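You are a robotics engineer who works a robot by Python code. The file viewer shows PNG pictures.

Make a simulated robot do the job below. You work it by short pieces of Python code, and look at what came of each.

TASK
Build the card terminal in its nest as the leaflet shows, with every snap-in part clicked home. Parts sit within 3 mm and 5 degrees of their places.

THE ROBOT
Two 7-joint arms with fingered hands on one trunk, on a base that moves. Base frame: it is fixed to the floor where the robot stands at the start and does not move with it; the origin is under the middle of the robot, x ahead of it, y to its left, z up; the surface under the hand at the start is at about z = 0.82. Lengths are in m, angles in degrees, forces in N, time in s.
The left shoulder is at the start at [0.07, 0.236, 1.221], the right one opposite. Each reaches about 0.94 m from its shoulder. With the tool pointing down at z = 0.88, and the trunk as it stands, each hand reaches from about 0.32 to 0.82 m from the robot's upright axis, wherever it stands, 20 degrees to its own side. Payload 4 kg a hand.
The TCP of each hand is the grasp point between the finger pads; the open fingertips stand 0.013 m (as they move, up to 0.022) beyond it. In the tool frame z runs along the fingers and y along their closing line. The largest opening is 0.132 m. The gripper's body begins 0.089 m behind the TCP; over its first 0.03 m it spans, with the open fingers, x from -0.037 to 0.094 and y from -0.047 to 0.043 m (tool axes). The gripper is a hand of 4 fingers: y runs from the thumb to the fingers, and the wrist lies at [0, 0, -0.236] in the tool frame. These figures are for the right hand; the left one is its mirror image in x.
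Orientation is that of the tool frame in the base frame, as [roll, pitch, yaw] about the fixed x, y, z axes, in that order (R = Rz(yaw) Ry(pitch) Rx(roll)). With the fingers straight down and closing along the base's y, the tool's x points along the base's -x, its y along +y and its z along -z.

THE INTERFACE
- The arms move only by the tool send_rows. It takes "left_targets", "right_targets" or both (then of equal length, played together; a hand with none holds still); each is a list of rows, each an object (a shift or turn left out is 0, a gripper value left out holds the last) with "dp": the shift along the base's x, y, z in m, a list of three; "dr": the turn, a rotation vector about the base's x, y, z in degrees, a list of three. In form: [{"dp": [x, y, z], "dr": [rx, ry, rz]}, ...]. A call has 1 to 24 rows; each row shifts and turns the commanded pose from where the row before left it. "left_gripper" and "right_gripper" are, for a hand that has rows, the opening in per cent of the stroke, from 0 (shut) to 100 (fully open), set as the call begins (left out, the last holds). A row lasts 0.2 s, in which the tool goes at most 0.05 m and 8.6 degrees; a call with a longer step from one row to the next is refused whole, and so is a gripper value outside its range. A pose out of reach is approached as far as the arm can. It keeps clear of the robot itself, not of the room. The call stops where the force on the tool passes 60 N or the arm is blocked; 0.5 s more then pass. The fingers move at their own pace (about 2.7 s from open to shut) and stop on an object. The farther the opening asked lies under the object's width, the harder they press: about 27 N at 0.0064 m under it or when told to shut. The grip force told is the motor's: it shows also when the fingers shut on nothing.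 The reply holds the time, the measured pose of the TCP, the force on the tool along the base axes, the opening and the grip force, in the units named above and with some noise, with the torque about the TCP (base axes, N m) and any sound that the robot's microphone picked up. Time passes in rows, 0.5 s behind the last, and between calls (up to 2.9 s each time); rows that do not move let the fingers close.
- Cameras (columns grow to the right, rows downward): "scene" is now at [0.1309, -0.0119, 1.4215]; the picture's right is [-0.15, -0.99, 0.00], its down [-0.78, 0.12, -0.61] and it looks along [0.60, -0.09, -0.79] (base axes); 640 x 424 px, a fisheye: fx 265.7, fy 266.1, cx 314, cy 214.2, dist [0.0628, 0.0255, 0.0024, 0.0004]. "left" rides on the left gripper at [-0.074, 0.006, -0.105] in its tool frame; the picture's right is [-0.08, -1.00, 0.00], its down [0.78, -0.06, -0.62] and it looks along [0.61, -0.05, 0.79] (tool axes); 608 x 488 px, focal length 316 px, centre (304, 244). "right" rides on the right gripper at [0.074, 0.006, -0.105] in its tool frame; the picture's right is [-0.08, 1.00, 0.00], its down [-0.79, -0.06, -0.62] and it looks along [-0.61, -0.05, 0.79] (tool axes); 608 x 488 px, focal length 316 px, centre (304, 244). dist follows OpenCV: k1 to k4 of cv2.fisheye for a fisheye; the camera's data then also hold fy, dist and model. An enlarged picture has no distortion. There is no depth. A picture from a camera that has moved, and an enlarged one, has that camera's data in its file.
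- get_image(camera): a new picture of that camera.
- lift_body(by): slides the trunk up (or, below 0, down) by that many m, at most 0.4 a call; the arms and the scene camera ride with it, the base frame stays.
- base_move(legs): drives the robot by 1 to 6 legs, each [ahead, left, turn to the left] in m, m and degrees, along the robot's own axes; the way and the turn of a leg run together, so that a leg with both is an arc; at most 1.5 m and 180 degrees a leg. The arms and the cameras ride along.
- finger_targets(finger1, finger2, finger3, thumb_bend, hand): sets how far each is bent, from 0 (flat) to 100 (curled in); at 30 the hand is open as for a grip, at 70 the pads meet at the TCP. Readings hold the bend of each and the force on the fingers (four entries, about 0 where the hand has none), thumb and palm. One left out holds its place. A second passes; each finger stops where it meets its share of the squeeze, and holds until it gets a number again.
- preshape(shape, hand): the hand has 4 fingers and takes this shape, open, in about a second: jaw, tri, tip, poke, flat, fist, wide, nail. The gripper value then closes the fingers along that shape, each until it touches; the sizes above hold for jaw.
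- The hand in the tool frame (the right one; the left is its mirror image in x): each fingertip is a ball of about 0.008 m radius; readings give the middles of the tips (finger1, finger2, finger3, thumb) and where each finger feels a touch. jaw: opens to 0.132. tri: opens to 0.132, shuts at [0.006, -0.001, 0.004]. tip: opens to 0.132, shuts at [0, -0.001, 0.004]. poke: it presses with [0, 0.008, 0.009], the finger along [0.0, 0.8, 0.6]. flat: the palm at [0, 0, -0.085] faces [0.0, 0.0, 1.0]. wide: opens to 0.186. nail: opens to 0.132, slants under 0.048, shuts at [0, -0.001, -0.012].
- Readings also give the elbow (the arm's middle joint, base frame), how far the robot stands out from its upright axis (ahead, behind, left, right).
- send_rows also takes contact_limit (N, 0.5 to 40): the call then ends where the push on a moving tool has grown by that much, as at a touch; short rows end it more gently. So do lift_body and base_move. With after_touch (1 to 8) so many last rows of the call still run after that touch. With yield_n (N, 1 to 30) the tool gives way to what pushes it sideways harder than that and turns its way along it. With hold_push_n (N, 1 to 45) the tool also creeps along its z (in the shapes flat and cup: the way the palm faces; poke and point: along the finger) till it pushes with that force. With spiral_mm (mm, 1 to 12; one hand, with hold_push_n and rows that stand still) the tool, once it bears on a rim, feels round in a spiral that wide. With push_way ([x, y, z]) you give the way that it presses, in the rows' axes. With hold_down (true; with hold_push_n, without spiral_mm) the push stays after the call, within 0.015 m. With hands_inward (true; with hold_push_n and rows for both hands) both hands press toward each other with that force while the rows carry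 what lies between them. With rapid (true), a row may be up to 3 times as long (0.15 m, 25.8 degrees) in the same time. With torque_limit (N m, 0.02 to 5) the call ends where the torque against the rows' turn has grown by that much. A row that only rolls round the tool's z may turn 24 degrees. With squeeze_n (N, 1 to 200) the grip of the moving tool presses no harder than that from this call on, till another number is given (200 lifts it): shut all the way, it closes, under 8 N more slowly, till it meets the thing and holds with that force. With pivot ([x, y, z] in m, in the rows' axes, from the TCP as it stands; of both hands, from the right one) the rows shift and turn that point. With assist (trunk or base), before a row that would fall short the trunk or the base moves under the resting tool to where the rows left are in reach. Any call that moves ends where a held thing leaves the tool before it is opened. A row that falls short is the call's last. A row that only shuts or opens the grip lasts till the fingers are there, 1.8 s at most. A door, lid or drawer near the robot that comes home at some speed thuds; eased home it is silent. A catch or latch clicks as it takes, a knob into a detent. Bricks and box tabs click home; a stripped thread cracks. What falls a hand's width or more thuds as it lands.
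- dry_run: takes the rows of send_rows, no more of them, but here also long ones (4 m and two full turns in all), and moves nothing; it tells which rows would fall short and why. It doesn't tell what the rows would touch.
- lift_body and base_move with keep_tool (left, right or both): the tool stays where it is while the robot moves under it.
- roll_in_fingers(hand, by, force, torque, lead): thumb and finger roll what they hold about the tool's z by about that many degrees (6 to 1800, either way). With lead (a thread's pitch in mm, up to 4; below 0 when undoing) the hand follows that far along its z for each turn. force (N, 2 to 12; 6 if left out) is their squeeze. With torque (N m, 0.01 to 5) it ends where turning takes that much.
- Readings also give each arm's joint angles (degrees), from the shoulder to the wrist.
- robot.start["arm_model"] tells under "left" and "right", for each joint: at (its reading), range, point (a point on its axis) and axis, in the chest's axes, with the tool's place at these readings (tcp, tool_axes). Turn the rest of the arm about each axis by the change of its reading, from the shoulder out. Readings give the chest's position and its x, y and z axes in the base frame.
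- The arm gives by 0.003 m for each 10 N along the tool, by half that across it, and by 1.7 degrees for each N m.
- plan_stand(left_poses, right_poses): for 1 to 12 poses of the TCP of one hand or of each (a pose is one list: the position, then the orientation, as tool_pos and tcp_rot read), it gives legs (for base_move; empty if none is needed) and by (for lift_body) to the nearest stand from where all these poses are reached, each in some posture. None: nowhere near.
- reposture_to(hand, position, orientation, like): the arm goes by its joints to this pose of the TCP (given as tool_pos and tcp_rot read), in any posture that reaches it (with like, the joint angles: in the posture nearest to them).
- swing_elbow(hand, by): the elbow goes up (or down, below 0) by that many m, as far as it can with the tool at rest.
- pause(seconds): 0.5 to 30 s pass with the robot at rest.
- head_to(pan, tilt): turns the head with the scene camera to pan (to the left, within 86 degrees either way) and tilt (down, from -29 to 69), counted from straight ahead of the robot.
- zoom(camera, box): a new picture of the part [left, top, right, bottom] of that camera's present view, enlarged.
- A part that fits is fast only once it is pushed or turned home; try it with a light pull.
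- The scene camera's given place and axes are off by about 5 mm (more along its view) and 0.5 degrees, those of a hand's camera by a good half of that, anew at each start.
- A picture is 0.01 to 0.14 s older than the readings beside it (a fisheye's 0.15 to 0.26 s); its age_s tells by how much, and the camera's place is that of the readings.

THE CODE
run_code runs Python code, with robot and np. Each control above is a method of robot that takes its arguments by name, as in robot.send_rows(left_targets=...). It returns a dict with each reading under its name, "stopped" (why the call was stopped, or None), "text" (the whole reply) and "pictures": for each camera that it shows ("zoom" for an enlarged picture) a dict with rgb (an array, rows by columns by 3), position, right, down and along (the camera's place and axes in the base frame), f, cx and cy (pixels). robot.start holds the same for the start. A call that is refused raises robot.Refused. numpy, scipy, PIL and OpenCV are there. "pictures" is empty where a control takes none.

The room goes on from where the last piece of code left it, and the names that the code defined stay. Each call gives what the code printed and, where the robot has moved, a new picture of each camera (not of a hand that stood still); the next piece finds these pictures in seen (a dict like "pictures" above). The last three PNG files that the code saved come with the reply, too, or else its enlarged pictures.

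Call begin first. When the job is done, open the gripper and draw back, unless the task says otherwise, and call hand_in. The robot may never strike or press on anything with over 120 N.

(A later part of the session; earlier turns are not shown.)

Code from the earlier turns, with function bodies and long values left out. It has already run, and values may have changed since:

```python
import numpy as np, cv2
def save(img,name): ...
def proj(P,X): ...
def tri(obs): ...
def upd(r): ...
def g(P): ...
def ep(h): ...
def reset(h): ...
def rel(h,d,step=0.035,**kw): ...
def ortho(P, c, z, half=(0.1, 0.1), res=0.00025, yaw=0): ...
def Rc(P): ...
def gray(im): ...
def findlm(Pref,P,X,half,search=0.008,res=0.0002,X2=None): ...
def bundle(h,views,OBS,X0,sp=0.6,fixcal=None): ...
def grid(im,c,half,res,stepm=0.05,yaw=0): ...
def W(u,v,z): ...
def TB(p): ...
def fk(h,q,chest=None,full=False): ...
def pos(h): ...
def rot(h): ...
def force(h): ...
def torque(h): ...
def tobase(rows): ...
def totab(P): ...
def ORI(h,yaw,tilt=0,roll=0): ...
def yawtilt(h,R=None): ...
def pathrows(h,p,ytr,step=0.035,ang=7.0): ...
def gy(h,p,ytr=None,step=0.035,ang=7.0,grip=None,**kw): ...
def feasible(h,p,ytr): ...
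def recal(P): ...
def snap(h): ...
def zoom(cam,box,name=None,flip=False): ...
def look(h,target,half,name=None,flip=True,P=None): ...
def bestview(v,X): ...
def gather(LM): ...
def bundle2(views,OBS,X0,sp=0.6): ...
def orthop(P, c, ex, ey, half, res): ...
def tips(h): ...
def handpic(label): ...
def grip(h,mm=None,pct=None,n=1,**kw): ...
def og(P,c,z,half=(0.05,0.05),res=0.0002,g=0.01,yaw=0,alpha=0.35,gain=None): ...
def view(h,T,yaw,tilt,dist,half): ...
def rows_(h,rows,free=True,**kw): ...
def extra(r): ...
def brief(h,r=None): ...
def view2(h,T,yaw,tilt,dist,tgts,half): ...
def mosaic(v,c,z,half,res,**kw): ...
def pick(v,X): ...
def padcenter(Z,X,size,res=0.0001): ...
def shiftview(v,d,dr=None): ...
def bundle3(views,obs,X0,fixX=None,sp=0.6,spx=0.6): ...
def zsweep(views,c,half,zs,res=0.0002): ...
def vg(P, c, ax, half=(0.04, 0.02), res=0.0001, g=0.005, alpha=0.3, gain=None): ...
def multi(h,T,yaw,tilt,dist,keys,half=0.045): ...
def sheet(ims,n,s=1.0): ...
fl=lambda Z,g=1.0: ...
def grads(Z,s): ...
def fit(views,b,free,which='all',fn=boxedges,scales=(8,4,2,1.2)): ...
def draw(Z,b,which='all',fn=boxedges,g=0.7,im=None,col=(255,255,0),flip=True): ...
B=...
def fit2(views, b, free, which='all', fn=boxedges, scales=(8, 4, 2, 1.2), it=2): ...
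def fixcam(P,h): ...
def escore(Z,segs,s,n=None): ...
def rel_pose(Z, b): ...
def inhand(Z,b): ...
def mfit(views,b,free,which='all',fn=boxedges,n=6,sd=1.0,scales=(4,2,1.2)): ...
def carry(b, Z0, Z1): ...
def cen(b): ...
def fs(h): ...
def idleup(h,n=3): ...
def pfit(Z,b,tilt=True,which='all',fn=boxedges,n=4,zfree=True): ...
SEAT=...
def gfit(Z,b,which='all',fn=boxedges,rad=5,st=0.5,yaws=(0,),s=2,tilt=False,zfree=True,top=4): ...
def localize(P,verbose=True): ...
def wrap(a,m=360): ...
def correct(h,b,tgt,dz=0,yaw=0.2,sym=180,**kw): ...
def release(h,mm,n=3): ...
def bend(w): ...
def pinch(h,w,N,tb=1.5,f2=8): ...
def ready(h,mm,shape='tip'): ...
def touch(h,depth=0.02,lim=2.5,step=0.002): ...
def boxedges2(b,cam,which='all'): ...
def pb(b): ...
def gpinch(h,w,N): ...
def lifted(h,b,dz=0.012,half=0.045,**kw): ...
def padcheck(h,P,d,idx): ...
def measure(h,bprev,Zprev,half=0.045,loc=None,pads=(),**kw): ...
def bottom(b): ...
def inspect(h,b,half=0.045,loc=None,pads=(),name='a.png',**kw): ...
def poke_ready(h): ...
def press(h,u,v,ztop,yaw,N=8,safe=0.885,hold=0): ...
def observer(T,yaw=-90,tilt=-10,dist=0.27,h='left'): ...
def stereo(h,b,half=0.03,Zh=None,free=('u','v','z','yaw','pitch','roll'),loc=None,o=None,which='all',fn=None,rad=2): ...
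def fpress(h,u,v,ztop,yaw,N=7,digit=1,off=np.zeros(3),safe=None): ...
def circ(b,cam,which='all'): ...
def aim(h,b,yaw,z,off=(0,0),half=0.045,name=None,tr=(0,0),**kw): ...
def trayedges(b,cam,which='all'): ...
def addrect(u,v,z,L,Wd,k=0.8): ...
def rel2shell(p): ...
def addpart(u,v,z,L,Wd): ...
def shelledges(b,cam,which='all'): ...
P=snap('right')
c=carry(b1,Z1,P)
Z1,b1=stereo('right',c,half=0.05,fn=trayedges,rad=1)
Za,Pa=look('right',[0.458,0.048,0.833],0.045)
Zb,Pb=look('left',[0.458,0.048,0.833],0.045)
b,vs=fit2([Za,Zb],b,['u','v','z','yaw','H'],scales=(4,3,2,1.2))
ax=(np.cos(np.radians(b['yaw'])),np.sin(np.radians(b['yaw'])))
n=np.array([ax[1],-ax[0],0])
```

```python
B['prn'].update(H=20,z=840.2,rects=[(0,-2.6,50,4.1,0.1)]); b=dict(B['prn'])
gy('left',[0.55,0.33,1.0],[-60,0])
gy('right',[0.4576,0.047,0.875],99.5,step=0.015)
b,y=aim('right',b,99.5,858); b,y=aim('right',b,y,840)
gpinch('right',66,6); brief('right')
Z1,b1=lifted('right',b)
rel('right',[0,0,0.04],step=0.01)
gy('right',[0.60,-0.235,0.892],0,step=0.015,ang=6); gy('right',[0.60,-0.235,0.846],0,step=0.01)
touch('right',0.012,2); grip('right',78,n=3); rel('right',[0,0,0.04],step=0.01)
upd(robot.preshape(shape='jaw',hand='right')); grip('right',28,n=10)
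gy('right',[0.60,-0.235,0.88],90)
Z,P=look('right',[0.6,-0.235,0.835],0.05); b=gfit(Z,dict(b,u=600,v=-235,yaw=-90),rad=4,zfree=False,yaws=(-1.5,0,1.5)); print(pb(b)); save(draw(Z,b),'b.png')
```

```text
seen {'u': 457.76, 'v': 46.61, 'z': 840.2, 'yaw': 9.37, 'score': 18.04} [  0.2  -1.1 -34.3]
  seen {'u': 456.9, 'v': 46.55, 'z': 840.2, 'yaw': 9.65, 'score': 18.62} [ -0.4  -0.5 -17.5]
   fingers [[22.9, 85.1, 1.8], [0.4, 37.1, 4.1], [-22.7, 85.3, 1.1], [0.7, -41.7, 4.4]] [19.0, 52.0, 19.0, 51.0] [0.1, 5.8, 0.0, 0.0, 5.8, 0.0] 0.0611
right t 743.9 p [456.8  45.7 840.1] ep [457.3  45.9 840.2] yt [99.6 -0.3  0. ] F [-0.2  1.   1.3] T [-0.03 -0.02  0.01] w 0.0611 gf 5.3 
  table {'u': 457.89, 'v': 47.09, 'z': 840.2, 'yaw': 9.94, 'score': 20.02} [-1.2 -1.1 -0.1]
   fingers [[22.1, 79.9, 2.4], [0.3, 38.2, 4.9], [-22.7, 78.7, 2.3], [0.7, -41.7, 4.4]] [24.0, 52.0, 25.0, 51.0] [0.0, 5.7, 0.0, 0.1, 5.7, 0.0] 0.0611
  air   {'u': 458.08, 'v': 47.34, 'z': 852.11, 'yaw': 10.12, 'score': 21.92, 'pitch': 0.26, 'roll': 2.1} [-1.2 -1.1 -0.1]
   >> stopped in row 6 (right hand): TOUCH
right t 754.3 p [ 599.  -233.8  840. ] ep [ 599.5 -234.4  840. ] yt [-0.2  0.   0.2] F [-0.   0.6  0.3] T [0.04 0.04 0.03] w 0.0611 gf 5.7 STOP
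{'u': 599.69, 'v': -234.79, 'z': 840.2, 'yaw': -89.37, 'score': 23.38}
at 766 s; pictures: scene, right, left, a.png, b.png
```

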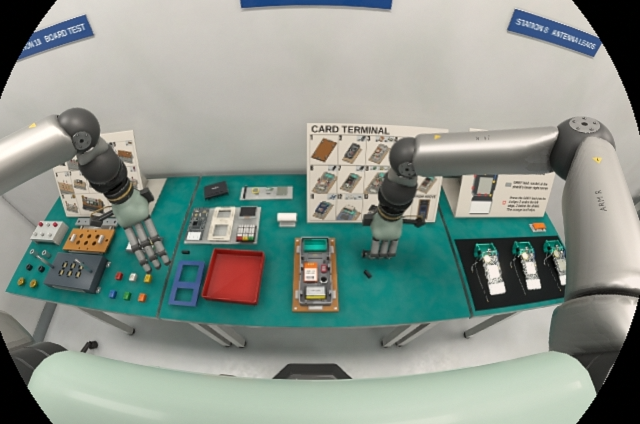

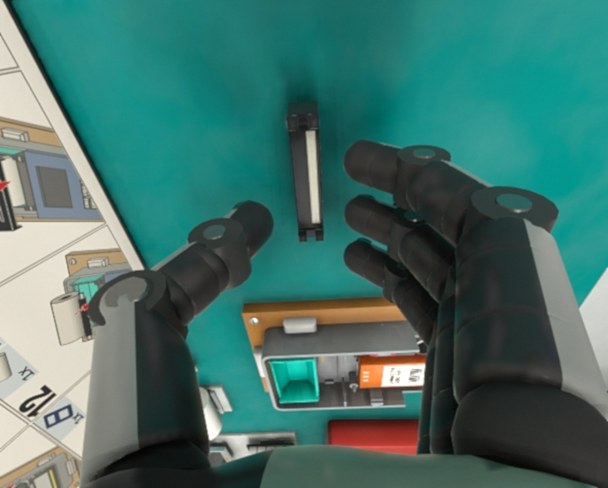

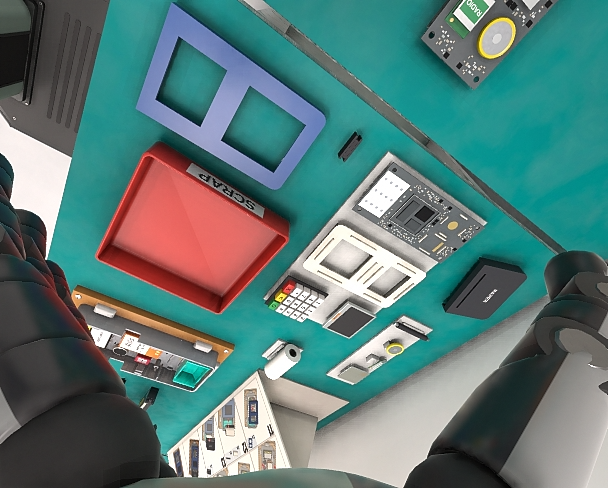

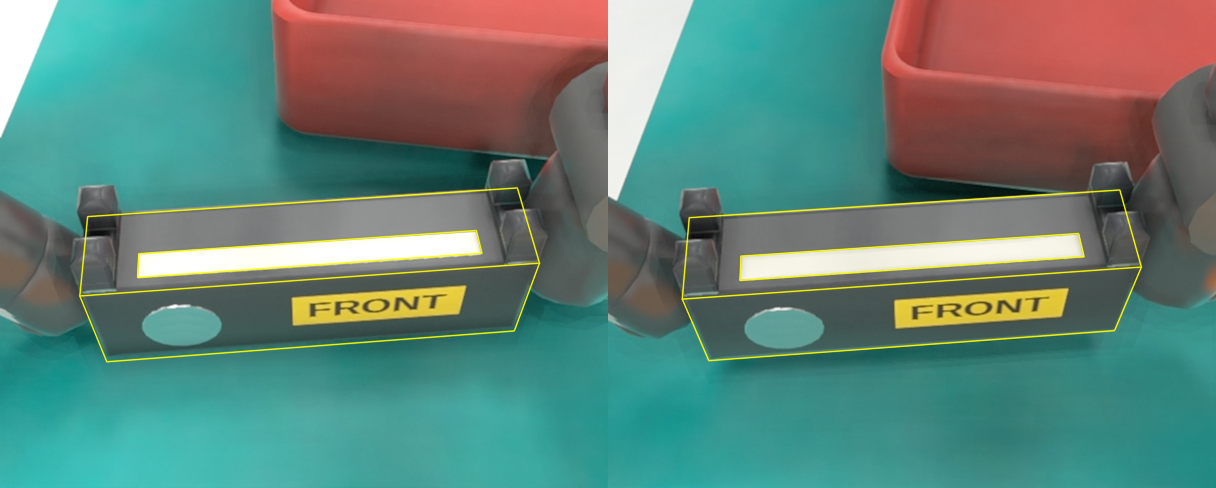

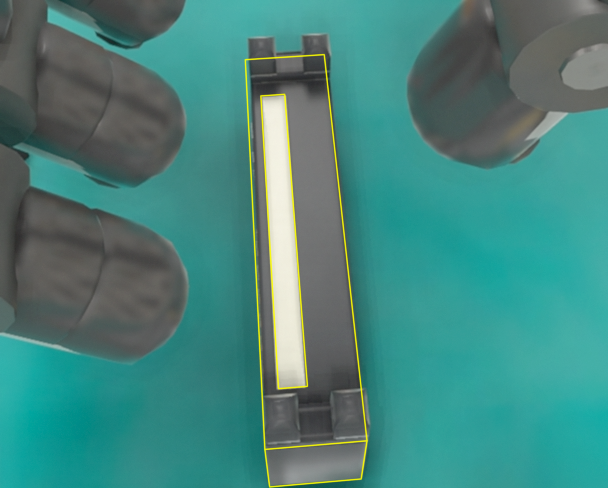

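```python
upd(robot.preshape(shape='tip',hand='right')); ready('right',26)
b,y=aim('right',b,90.6,858,half=0.05); b,y=aim('right',b,y,842.6,half=0.05)
gpinch('right',14,6); brief('right')
Z1,b1=lifted('right',b,half=0.05)
rel('right',[0,0,0.04],step=0.01)
gy('right',[0.5946,-0.0664,0.895],90.2,step=0.015); gy('right',[0.5946,-0.0664,0.880],90.2,step=0.007); brief('right'); fs('right')
observer([0.59,-0.06,0.86],yaw=-90,tilt=-12,dist=0.29)
P=snap('right'); c=carry(b1,Z1,P); print(pb(c))
Z1,b1=stereo('right',c,half=0.05,rad=1.5)
```

```text
fingers [[23.0, 100.5, -10.7], [-0.2, 20.5, 5.1], [-22.8, 100.6, -9.9], [0.5, -23.0, 3.3]] [2.0, 63.0, 2.0, 61.0] [0.0, 0.1, 0.1, 0.0, 0.1, 0.0] 0.0261
  seen {'u': 599.74, 'v': -234.76, 'z': 840.2, 'yaw': -89.38, 'score': 20.91} [  0.1   0.8 -38.3]
  seen {'u': 599.77, 'v': -235.41, 'z': 840.2, 'yaw': -89.38, 'score': 20.16} [ -0.9  -1.5 -18.9]
   fingers [[23.7, 89.2, -0.8], [0.1, 11.2, 5.2], [-22.7, 80.6, 2.7], [0.4, -16.3, 4.1]] [15.0, 68.0, 24.0, 66.0] [0.1, 5.8, 0.0, 0.0, 5.8, 0.0] 0.0095
right t 774.7 p [ 597.8 -235.1  842.5] ep [ 599.  -235.4  842.4] yt [90.7  0.   0. ] F [-0.6 -0.1  0.8] T [ 0.   -0.02 -0.03] w 0.0095 gf 6.3 
  table {'u': 599.1, 'v': -234.84, 'z': 840.2, 'yaw': -89.03, 'score': 20.92} [-0.4 -1.   2.5]
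   fingers [[23.7, 89.2, -0.8], [0.1, 11.2, 5.2], [-23.2, 77.5, 3.9], [0.4, -16.3, 4.1]] [15.0, 68.0, 26.0, 66.0] [0.1, 5.8, 0.0, 0.0, 5.8, 0.0] 0.0095
  air   {'u': 600.23, 'v': -234.83, 'z': 852.1, 'yaw': -89.63, 'score': 21.22, 'pitch': -1.25, 'roll': 1.83} [-0.6 -1.1  2.2]
right t 781.3 p [594.3 -65.9 879.4] ep [594.5 -66.3 879.8] yt [90.1 -0.1  0.4] F [-0.  -0.5 -1.2] T [-0.03  0.   -0.01] w 0.0094 gf 5.9 
   fingers [[23.7, 89.2, -0.8], [0.1, 11.2, 5.2], [-23.2, 77.5, 3.9], [0.4, -16.3, 4.1]] [15.0, 68.0, 26.0, 66.0] [0.0, 5.7, 0.0, 0.0, 5.8, 0.1] 0.0094
observer [0.581 0.067 0.96 ] True
{'u': 595.26, 'v': -65.33, 'z': 877.51, 'yaw': -90.18, 'score': 21.22, 'pitch': -1.06, 'roll': 1.67}
  loc [ 0.54 -0.36  0.24] 12.8
  loc [ 1.36 -0.41  0.79] 26.4
  stereo {'u': 595.97, 'v': -66.34, 'z': 878.2, 'yaw': -90.43, 'score': 23.9, 'pitch': 1.88, 'roll': 2.8} [ 0.  -1.2  1.7] mid [596.46 -66.01 868.21]
at 784 s; pictures: scene, right, left, a.png
```

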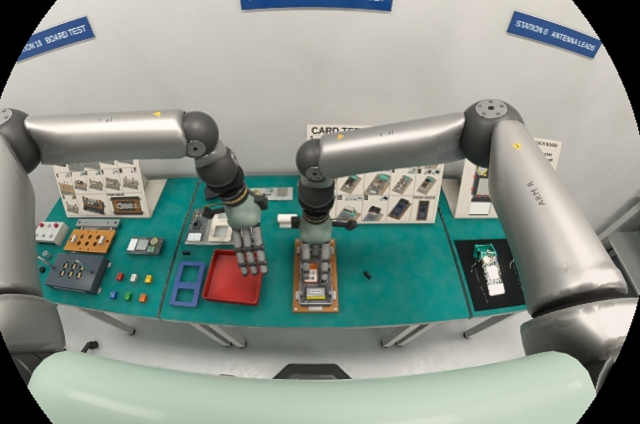

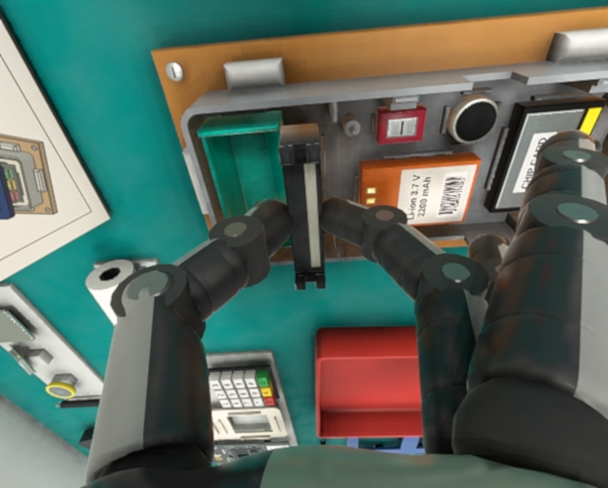

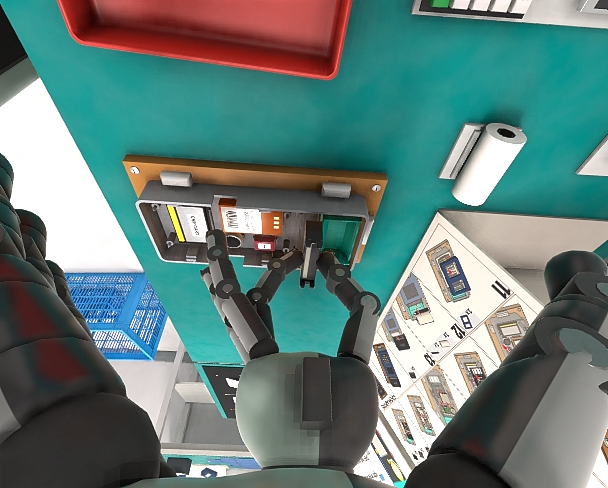

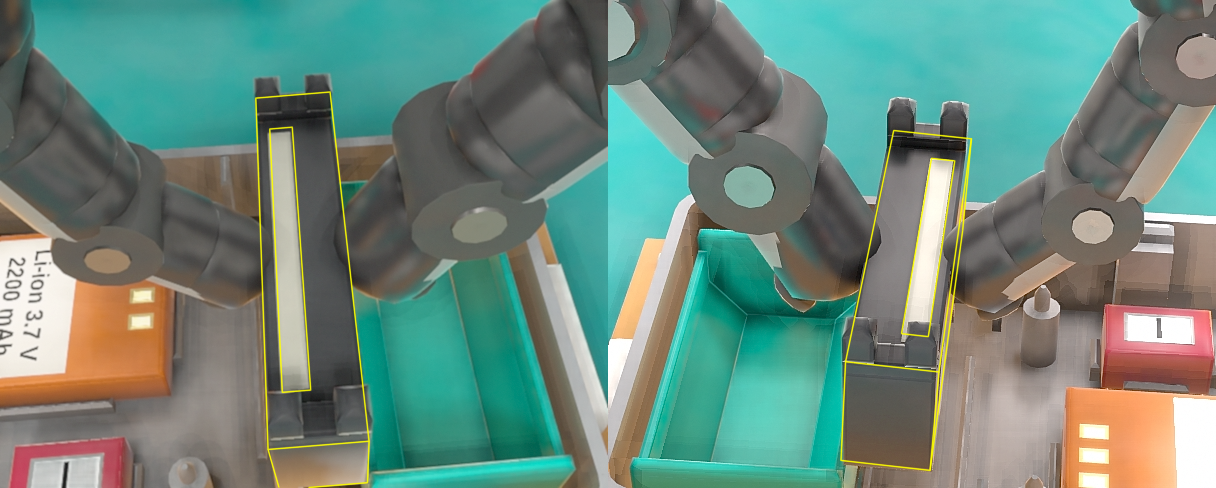

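```python
gy('right',ep('right')+[-0.0015,0,-0.013],[90.7,0,2.4],step=0.004,contact_limit=2); brief('right')
P=snap('right'); c=carry(b1,Z1,P); Z1,b1=stereo('right',c,half=0.05,rad=1)
m=bottom(b1); correct('right',dict(b1,u=m[0],v=m[1]),SEAT['prn'],-2,yaw=90.2)
touch('right',0.012,2,step=0.001); fs('right')
P=snap('right'); c=carry(b1,Z1,P); Z1,b1=stereo('right',c,half=0.05,rad=1)
```

```text
right t 785.3 p [591.4 -65.6 865.5] ep [592.7 -66.1 866.6] yt [90.7  0.1  2.1] F [ 1.1  0.6 -0.8] T [-0.01 -0.01  0.02] w 0.0088 gf 6.2 
  loc [ 0.08 -0.08  0.31] 12.9
  loc [ 1.42 -0.19  0.69] 26.2
  stereo {'u': 592.47, 'v': -66.5, 'z': 866.08, 'yaw': -89.79, 'score': 23.12, 'pitch': 1.9, 'roll': 3.56} [ 0.6 -0.2  0.1] mid [593.09 -66.17 856.11]
  correct [ 1.51 -0.23 -2.  ] -0.01
   >> stopped in row 7 (right hand): TOUCH
right t 788.0 p [595.  -65.6 861.3] ep [594.3 -66.3 861.3] yt [90.7  0.1  2.1] F [ 0.4 -0.1  0.6] T [ 0.   -0.02  0.01] w 0.0092 gf 6.4 STOP
   fingers [[23.7, 89.2, -0.8], [0.1, 10.8, 6.4], [-23.2, 77.5, 3.9], [0.0, -14.7, 3.1]] [15.0, 68.0, 26.0, 66.0] [0.0, 5.8, 0.1, 0.0, 6.9, 0.0] 0.0092
  loc [-0.08 -0.46  0.09] 11.8
  loc [ 1.43 -0.44  0.6 ] 26.9
  stereo {'u': 595.37, 'v': -67.06, 'z': 861.84, 'yaw': -90.36, 'score': 21.14, 'pitch': 2.23, 'roll': 4.23} [ 0.8 -0.9 -0.8] mid [596.11 -66.68 851.87]
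at 788 s; pictures: scene, right, a.png
```

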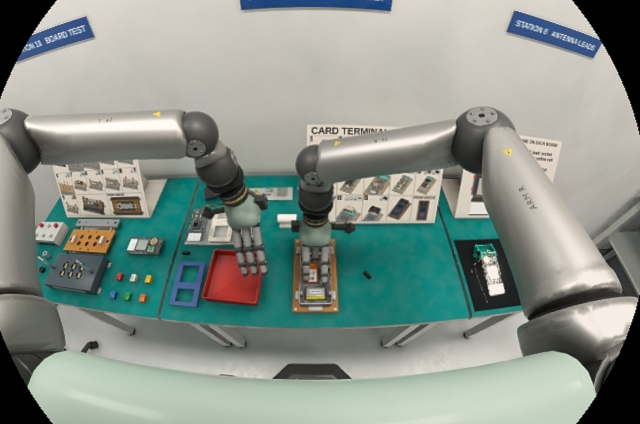

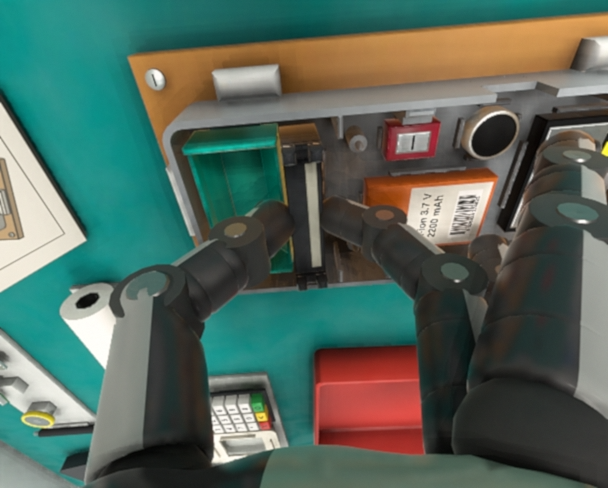

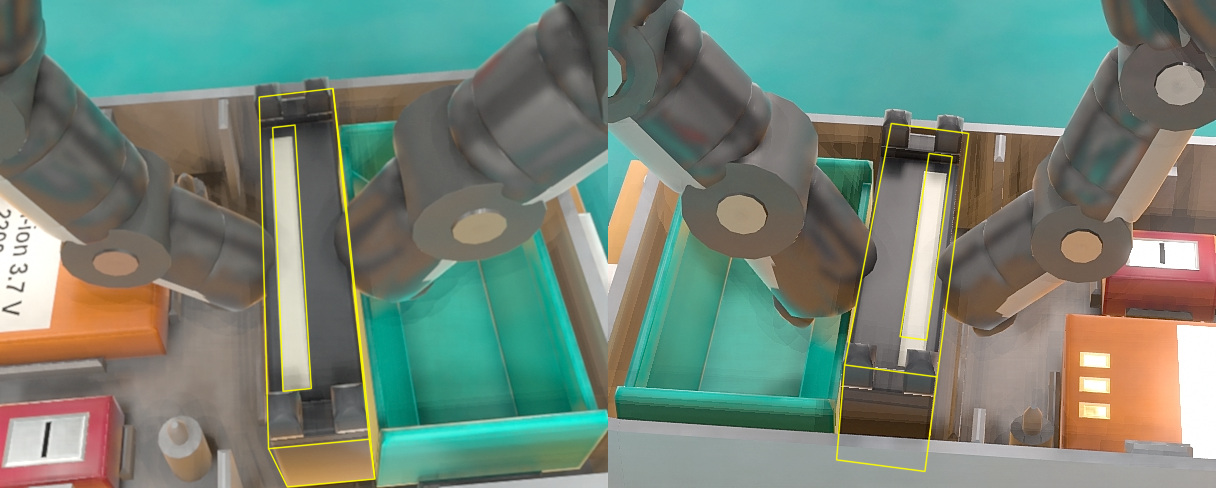

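```python
Z1,b1=stereo('right',dict(b1,z=859.7,v=-66,pitch=0,roll=0.5),half=0.05,rad=1.5,which='top')
Z,P=look('right',[0.595,-0.095,0.85],0.025); d,s=localize(P); shiftview([Z],d)
save(vg(Z,[0.595,(b1['v']-33)/1000,0.85],(1,0),(0.02,0.016),res=0.00007,gain=0.6),'b.png')
```

```text
loc [-0.14 -0.51  0.2 ] 11.7
  loc [ 1.43 -0.41  0.59] 27.5
  stereo {'u': 595.26, 'v': -65.2, 'z': 861.68, 'yaw': -89.83, 'score': 22.41, 'pitch': -0.37, 'roll': -11.01} [-1.1 -0.9 -0.5] mid [593.35 -65.26 851.87]
  loc [-0.15 -0.48  0.21] 12.1
at 788 s; pictures: a.png, b.png
```

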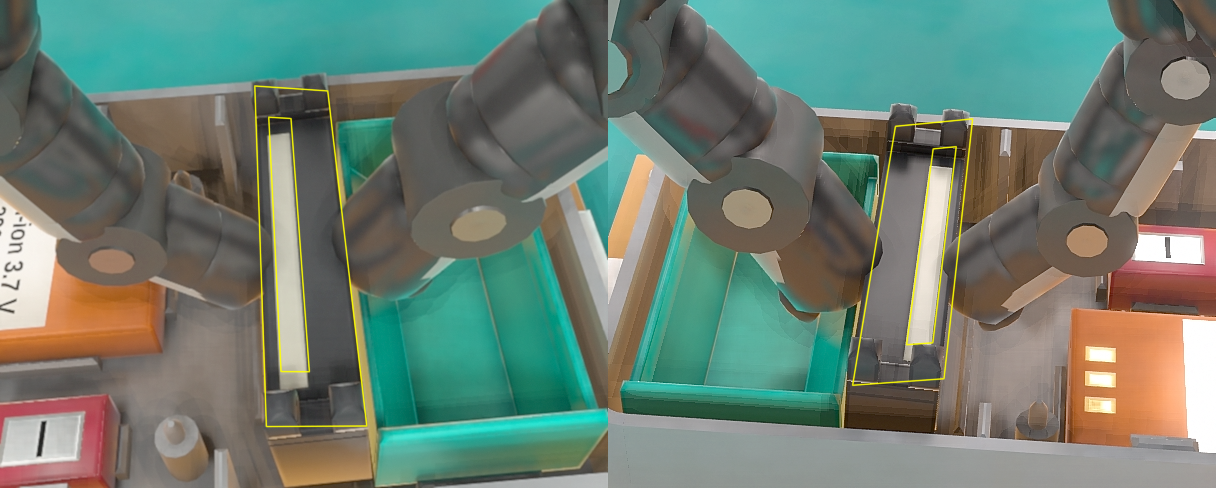

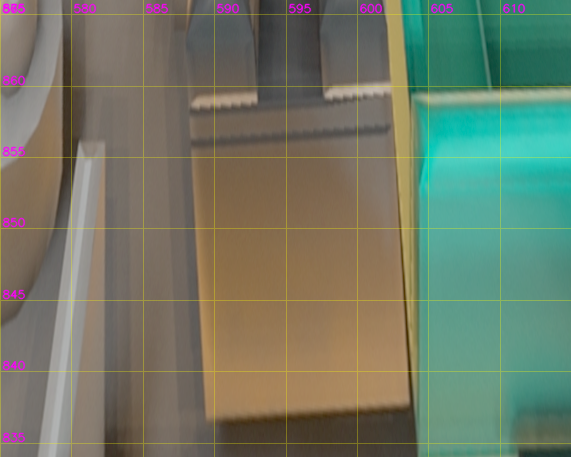

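```python
gy('right',ep('right')+[-0.0012,0,0.002],[90.7,0,5.0],step=0.004); brief('right'); fs('right')
def both(h,T,half,loc=None):
    vs=[]
    for c in (h,'left' if h=='right' else 'right'):
        P=snap(c); Z,_=look(c,T,half,P=P); d,s=(loc or localize)(P); shiftview([Z,P],d); vs.append(Z)
    return vs
def stripends(Z,c):
    im=Z['rgb'].astype(int); uv=proj(Z,c).astype(int); seed=im[uv[1],uv[0]]
    m=(np.abs(im-seed).max(2)<45).astype(np.uint8); n,lab=cv2.connectedComponents(cv2.morphologyEx(m,cv2.MORPH_OPEN,np.ones((5,5)))); ys,xs=np.nonzero(lab==lab[uv[1],uv[0]])
    return [(xs[ys<ys.min()+4].mean(),ys.min()-0.5+0.5),(xs[ys>ys.max()-4].mean(),ys.max()+0.5-0.5)]
vs=both('right',[0.594,-0.066,0.86],0.05)
e=[stripends(Z,np.array([0.5912,-0.066,0.861])) for Z in vs]; print(e)
Xr=tri([(vs[0],*e[0][0]),(vs[1],*e[1][1])]); Xl=tri([(vs[0],*e[0][1]),(vs[1],*e[1][0])]); print(Xr[0]*1000,Xr[1],Xl[0]*1000,Xl[1],(Xr[0]+Xl[0])*500)
Z,P=look('right',[0.595,-0.095,0.85],0.025); d,s=localize(P); shiftview([Z],d)
save(vg(Z,[0.595,(Xr[0][1]+Xl[0][1])/2-0.033,0.85],(1,0),(0.02,0.016),res=0.00007,gain=0.6),'b.png'); save(np.hstack([fl(Z) for Z in vs]),'a.png')
```

```text
right t 788.6 p [594.1 -66.7 862.2] ep [593.4 -66.4 863. ] yt [90.8  0.2  5.3] F [ 0.4  0.4 -0.4] T [ 0.   -0.01 -0.01] w 0.0093 gf 6.0 
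   fingers [[23.7, 89.2, -0.8], [0.1, 10.8, 6.4], [-23.2, 77.5, 3.9], [-0.3, -16.0, 3.4]] [15.0, 68.0, 26.0, 66.0] [0.0, 5.6, 0.0, 0.1, 6.3, 0.1] 0.0093
  loc [-0.03  0.33 -0.18] 13.5
  loc [ 1.59 -0.35  0.53] 27.2
[[(np.float64(309.3939393939394), np.float64(102.0)), (np.float64(324.63793103448273), np.float64(356.0))], [(np.float64(294.5), np.float64(158.0)), (np.float64(277.67857142857144), np.float64(330.0))]]
[592.2898 -90.5429 860.091 ] [[-2.6, 0.4], [-2.2, 0.0]] [591.7734 -43.1416 862.2369] [[1.0, -0.2], [1.1, 0.0]] [592.0316 -66.8422 861.1639]
  loc [-0.01  0.33 -0.16] 13.7
at 789 s; pictures: scene, right, b.png, a.png
```

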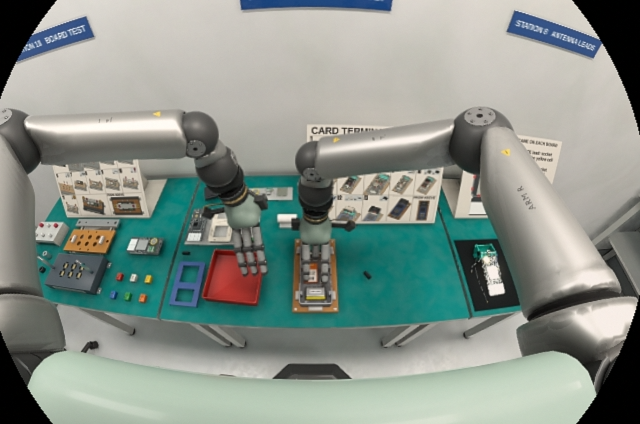

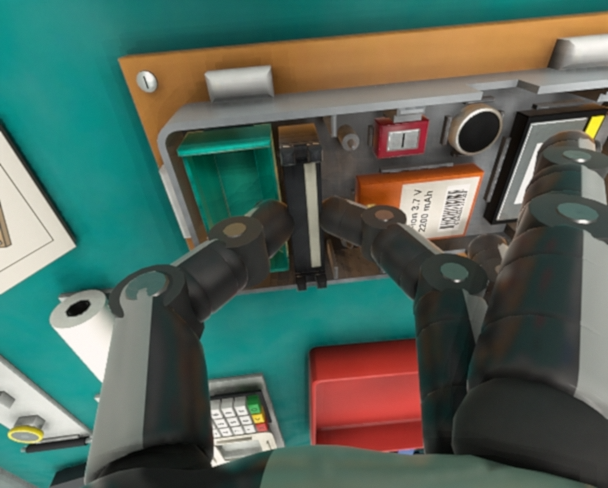

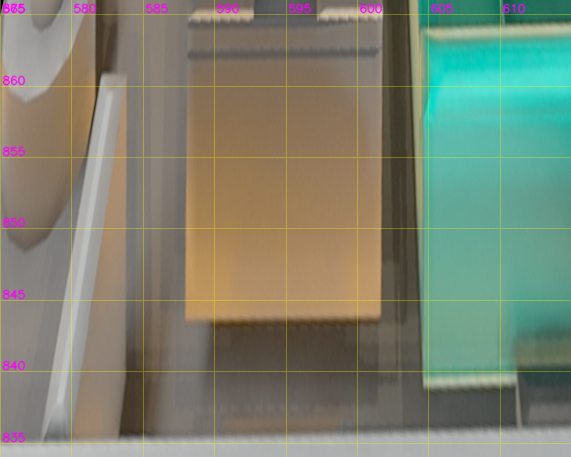

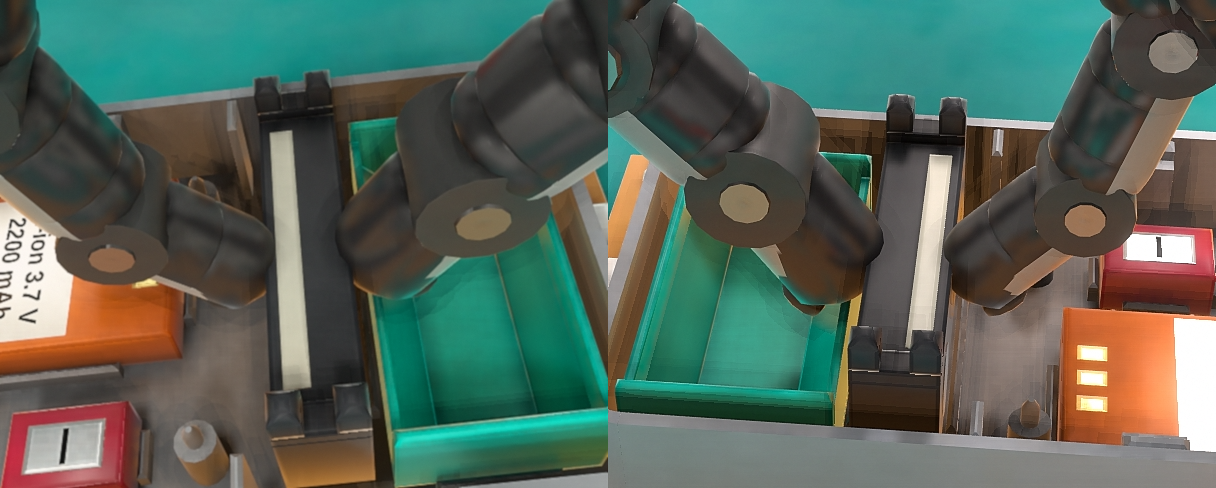

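```python
rel('right',[-0.0002,-0.0007,-0.0015]); brief('right')
grip('right',20,n=3); fs('right')
rel('right',[0,0,0.025],step=0.005); gy('right',None,[90.2,0,0]); grip('right',50,n=3)
Z1,b1=stereo('right',dict(B['prn'],u=594.6,v=-66.4,z=853.5,yaw=-89.8,pitch=0,roll=0),half=0.05,rad=1.5,which='top',free=('u','v','z','yaw','pitch'))
```

```text
right t 789.3 p [594.  -66.2 861.2] ep [593.4 -66.9 861.4] yt [90.7  0.1  5.1] F [1.  1.2 2.6] T [ 0.01 -0.05 -0.04] w 0.0094 gf 6.0 
   fingers [[22.6, 100.1, -9.8], [-0.2, 18.2, 6.5], [-23.0, 100.1, -11.3], [0.8, -19.4, 3.9]] [3.0, 64.0, 3.0, 64.0] [0.2, 0.1, 0.1, 0.1, 0.4, 0.0] 0.0196
  loc [0.33 0.12 0.52] 19.4
  loc [ 1.35 -0.61  0.54] 27.8
  stereo {'u': 594.14, 'v': -65.38, 'z': 851.54, 'yaw': -89.74, 'score': 25.28, 'pitch': -1.11, 'roll': 0.0} [-1.  -0.8 33.8] mid [594.14 -65.58 841.54]
at 795 s; pictures: scene, right, a.png
```

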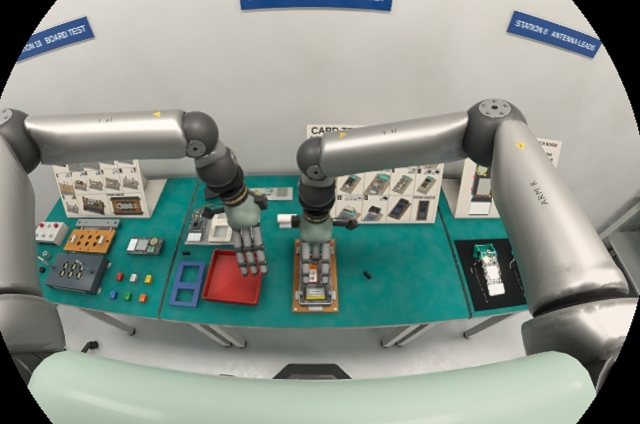

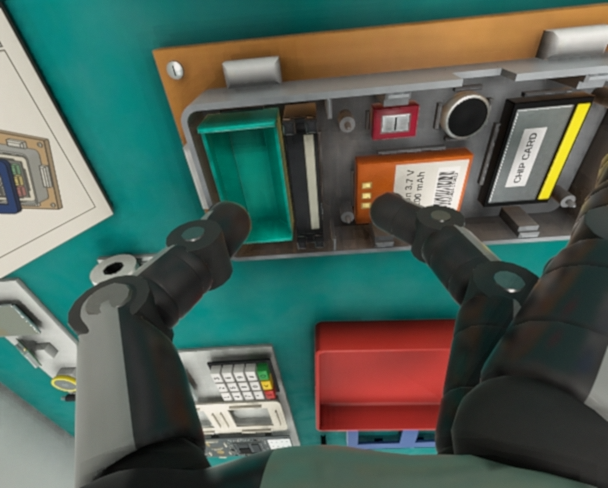

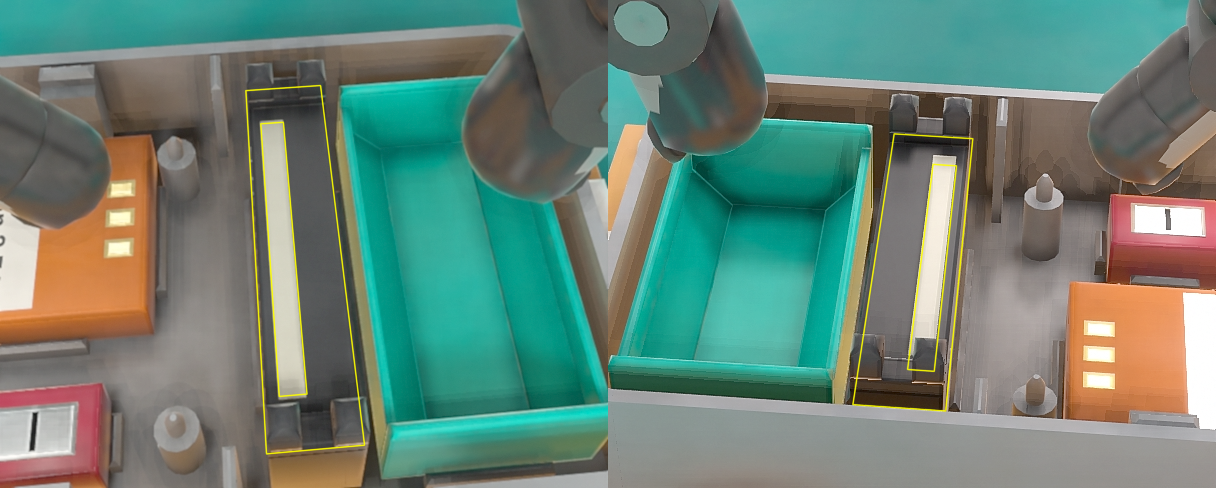

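```python
grip('right',60,n=3); fs('right')
print(fpress('right',594.5,-66.4,853,90.2,N=8))
gy('right',[0.58,-0.10,0.90],90.2)
gy('left',[0.55,0.25,1.0],[-90,0])
B['sc1']=dict(u=538.9,v=-212.7,z=832,yaw=36.65,L=25,W=7,H=12)
ready('right',20)
gy('right',[0.539,-0.2127,0.89],126.65); gy('right',[0.539,-0.2127,0.862],126.65,step=0.012)
Z,P=look('right',cen(B['sc1']),0.022); b=gfit(Z,B['sc1'],rad=3,zfree=False); b=fit([Z],b,['u','v','yaw','L','W','H'],scales=(3,2)); print(b); save(draw(Z,b,g=0.5),'a.png')
```

```text
fingers [[23.5, 103.6, -12.6], [0.4, 38.4, 5.6], [-23.0, 100.7, -11.3], [-0.6, -40.1, 3.5]] [1.0, 52.0, 2.0, 52.0] [0.0, 0.1, 0.1, 0.0, 0.1, 0.0] 0.0591
   >> heard: snap | stopped in row 11 (right hand): TOUCH
right t 801.5 p [635.3 -66.5 867.4] ep [634.7 -65.9 867.4] yt [90.3  0.1  0.4] F [ 0.6 -1.1  2.5] T [0.02 0.07 0.02] w 0.0606 gf 0.2 STOP
    [0.0, 2.5, 0.1, 0.0, 0.0, 0.1] ['right_touch: [-, [0.0003, 0.0386, 0.0142], -, -]']
True
   fingers [[23.5, 103.6, -12.6], [0.2, 17.9, 5.1], [-22.9, 102.3, -11.9], [-0.3, -20.7, 4.6]] [1.0, 64.0, 1.0, 64.0] [0.1, 0.0, 0.0, 0.0, 0.0, 0.0] 0.0194
{'u': np.float64(538.3798306470259), 'v': np.float64(-211.32065630733894), 'z': 832, 'yaw': np.float64(36.44760895299388), 'L': np.float64(24.698196631480094), 'W': np.float64(7.080073205678403), 'H': np.float64(10.833859491125018), 'score': np.float64(18.336576617779865)}
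at 811 s; pictures: scene, right, left, a.png
```

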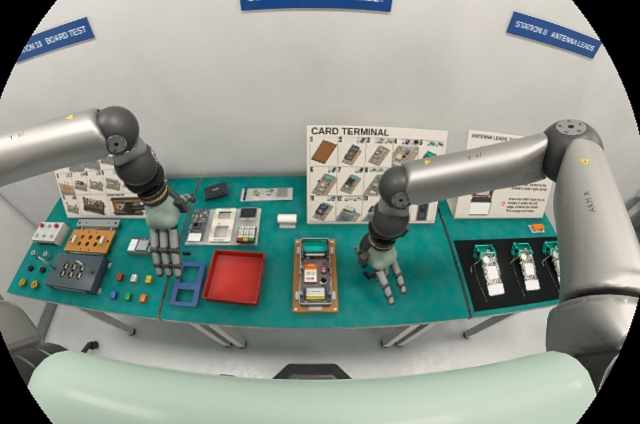

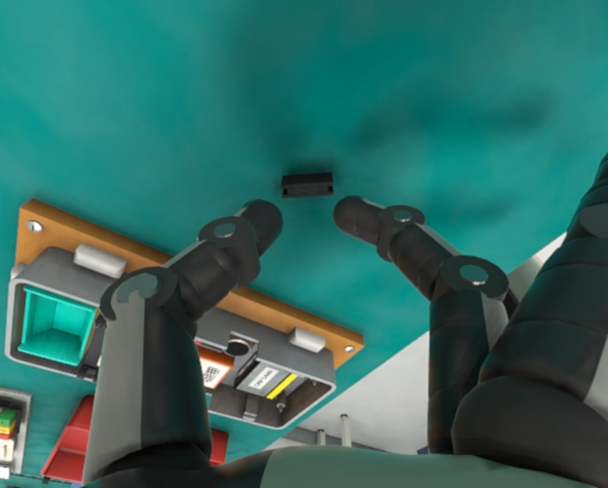

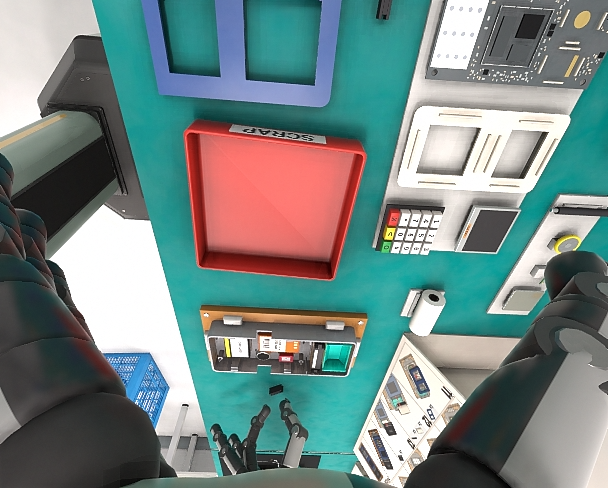

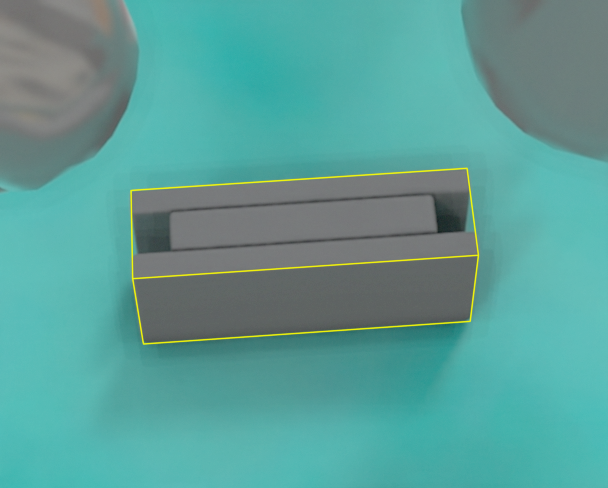

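```python
b=dict(u=538.5,v=-211.9,z=831.2,yaw=36.45,L=24.8,W=7.05,H=11.2,rects=[(0,0,19.4,3.3,0)]); B['sc1']=b
print(feasible('right',[0.5385,-0.212,0.862],216.45))
r=gy('right',[0.5385,-0.212,0.862],216.45); print(r['right_joint angles'])
b,y=aim('right',b,216.45,846,half=0.025); b,y=aim('right',b,y,839,half=0.025,name='b.png')
touch('right',0.008,2)
gpinch('right',7,8); brief('right')
Z1,b1=lifted('right',b,half=0.025)
rel('right',[0,0,0.03],step=0.01)
gy('right',[0.5203,-0.1075,0.885],180.2,step=0.012); brief('right'); fs('right')
observer([0.52,-0.1,0.87],yaw=-90,tilt=-32,dist=0.30)
Z,P=look('left',ep('right')+[0,0,-0.008],0.025,'c.png')
```

```text
(True, 'every row is in reach')
[97.5, 30.2, -124.8, 113.4, -58.9, -5.6, -136.6]
  seen {'u': 539.06, 'v': -212.07, 'z': 831.2, 'yaw': 36.49, 'score': 14.49} [ -0.1  -0.7 -30.8]
  seen {'u': 538.15, 'v': -212.29, 'z': 831.2, 'yaw': 36.54, 'score': 14.65} [ -0.2   0.7 -14.9]
   >> stopped in row 4 (right hand): TOUCH
right t 816.9 p [ 539.3 -212.4  835.5] ep [ 538.6 -212.   835.5] yt [216.7   0.    0. ] F [-1.   0.4  0. ] T [0.03 0.02 0.  ] w 0.0194 gf 0.0 STOP
   fingers [[23.8, 81.6, 1.8], [0.0, 7.9, 5.4], [-23.8, 81.1, 2.8], [0.0, -11.0, 3.0]] [22.0, 70.0, 23.0, 68.0] [0.0, 7.2, 0.0, 0.0, 7.2, 0.0] 0.0031
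right t 819.2 p [ 539.2 -212.3  835.5] ep [ 538.6 -212.   835.5] yt [216.7   0.    0. ] F [-0.3  0.2  0.6] T [ 0.01 -0.04  0.02] w 0.0031 gf 8.4 
  table {'u': 537.89, 'v': -211.9, 'z': 831.2, 'yaw': 37.12, 'score': 12.77} [-0.8 -0.5  4.2]
   fingers [[23.3, 78.0, 3.5], [0.0, 7.9, 5.4], [-23.6, 80.1, 2.7], [0.0, -11.0, 3.0]] [26.0, 70.0, 24.0, 68.0] [0.0, 7.1, 0.0, 0.1, 7.2, 0.0] 0.0031
  air   {'u': 538.02, 'v': -212.34, 'z': 843.26, 'yaw': 37.24, 'score': 12.87, 'pitch': 0.33, 'roll': 0.01} [-0.4 -0.5  3.6]
right t 823.8 p [ 520.1 -107.2  884.3] ep [ 520.2 -107.4  884.8] yt [180.   -0.1   0.3] F [-0.6 -0.2  0.6] T [-0.02  0.01  0.02] w 0.0031 gf 7.8 
   fingers [[23.3, 78.0, 3.5], [0.0, 7.9, 5.4], [-23.6, 80.1, 2.7], [0.0, -11.0, 3.0]] [26.0, 70.0, 24.0, 68.0] [0.0, 7.2, 0.0, 0.0, 7.2, 0.0] 0.0031
observer [0.511 0.063 0.924] True
at 826 s; pictures: scene, right, left, b.png, a.png, c.png
```

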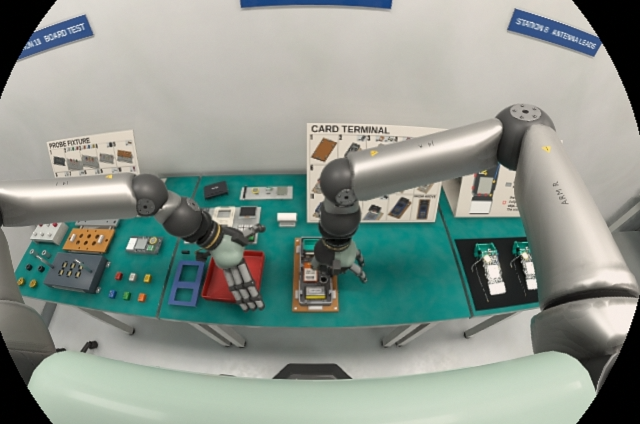

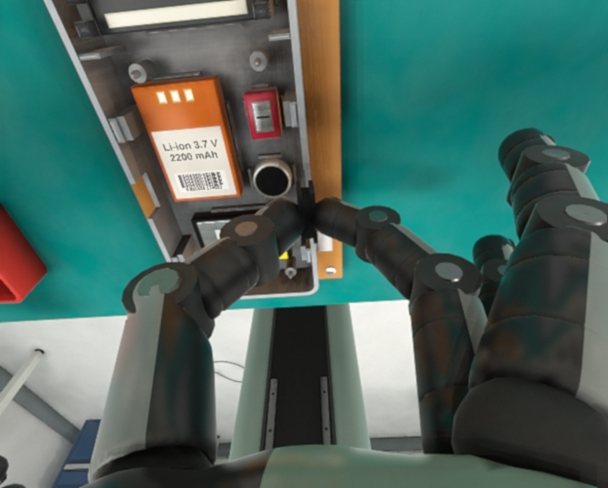

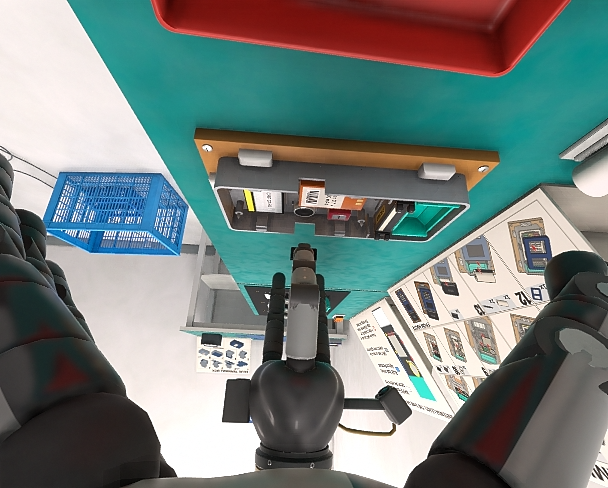

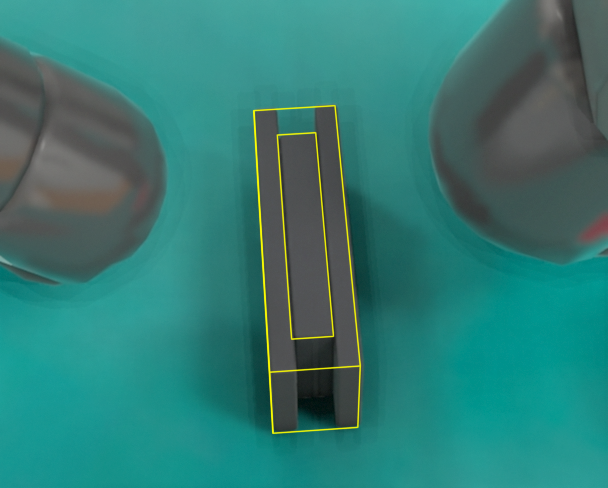

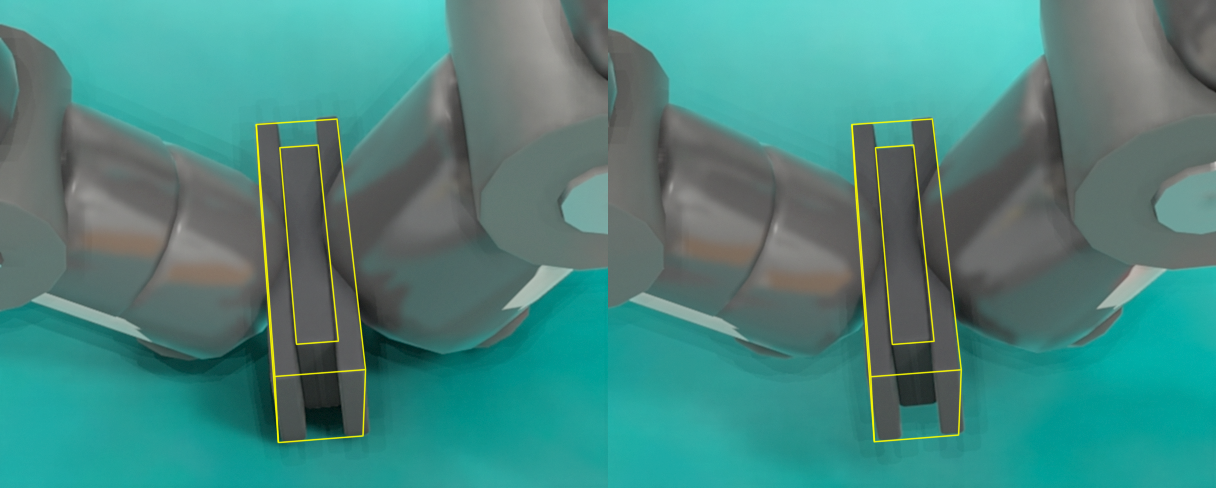

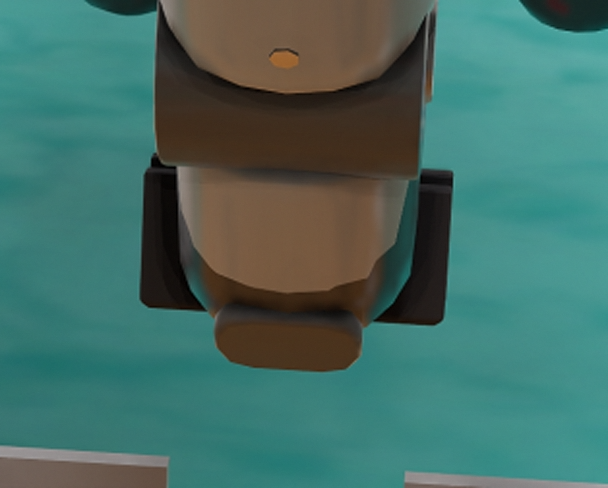

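```python
gy('right',[0.5203-0.0003,-0.1075-0.0005,0.8735],179.7,step=0.004); brief('right')
def covercheck(h,vw,side):
    o='left' if h=='right' else 'right'
    P=snap(h); Za,_=look(h,[0.522,vw,0.857],0.022,P=P); Pb=snap(o); Zb,_=look(o,[0.5203,vw,0.857],0.022,P=Pb)
    da,_=localize(P); db,_=localize(Pb); shiftview([Za,P],da); shiftview([Zb,Pb],db)
    im1=og(Za,[0.525,vw],0.8565,(0.018,0.008),0.00005,g=0.001,alpha=0.12,gain=0.55)
    im2=vg(Zb,[0.5203,vw+side*0.0035,0.858],(-side,0),(0.018,0.009),res=0.00005,g=0.002,alpha=0.15,gain=0.55)
    im3=vg(Za,[0.5203+np.sign(Za['position'][0]-0.52)*0.0124,vw,0.858],(0,np.sign(Za['position'][0]-0.52)),(0.018,0.009),res=0.00005,g=0.002,alpha=0.15,gain=0.55)
    save(np.hstack([im1,np.vstack([im2,im3])]),'a.png'); return Za,Zb
Za,Zb=covercheck('right',-0.1076,1)
```

```text
right t 826.7 p [ 520.3 -107.8  873.3] ep [ 520.1 -108.   873.5] yt [179.5   0.3  -0.4] F [-0.5 -0.1  0.4] T [-0.02 -0.02 -0.01] w 0.0031 gf 8.2 
  loc [ 1.09 -0.01  0.32] 15.7
  loc [0.81 0.33 0.38] 28.1
Traceback (most recent call last):
  File "code102", line 11, in <module>
    Za,Zb=covercheck('right',-0.1076,1)
          ~~~~~~~~~~^^^^^^^^^^^^^^^^^^^
  File "code102", line 10, in covercheck
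    save(np.hstack([im1,np.vstack([im2,im3])]),'a.png'); return Za,Zb
         ~~~~~~~~~^^^^^^^^^^^^^^^^^^^^^^^^^^^^
ValueError: all the input array dimensions except for the concatenation axis must match exactly, but along dimension 0, the array at index 0 has size 719 and the array at index 1 has size 718
at 827 s; pictures: scene, right, 1157_zoom.png, 1159_zoom.png
```

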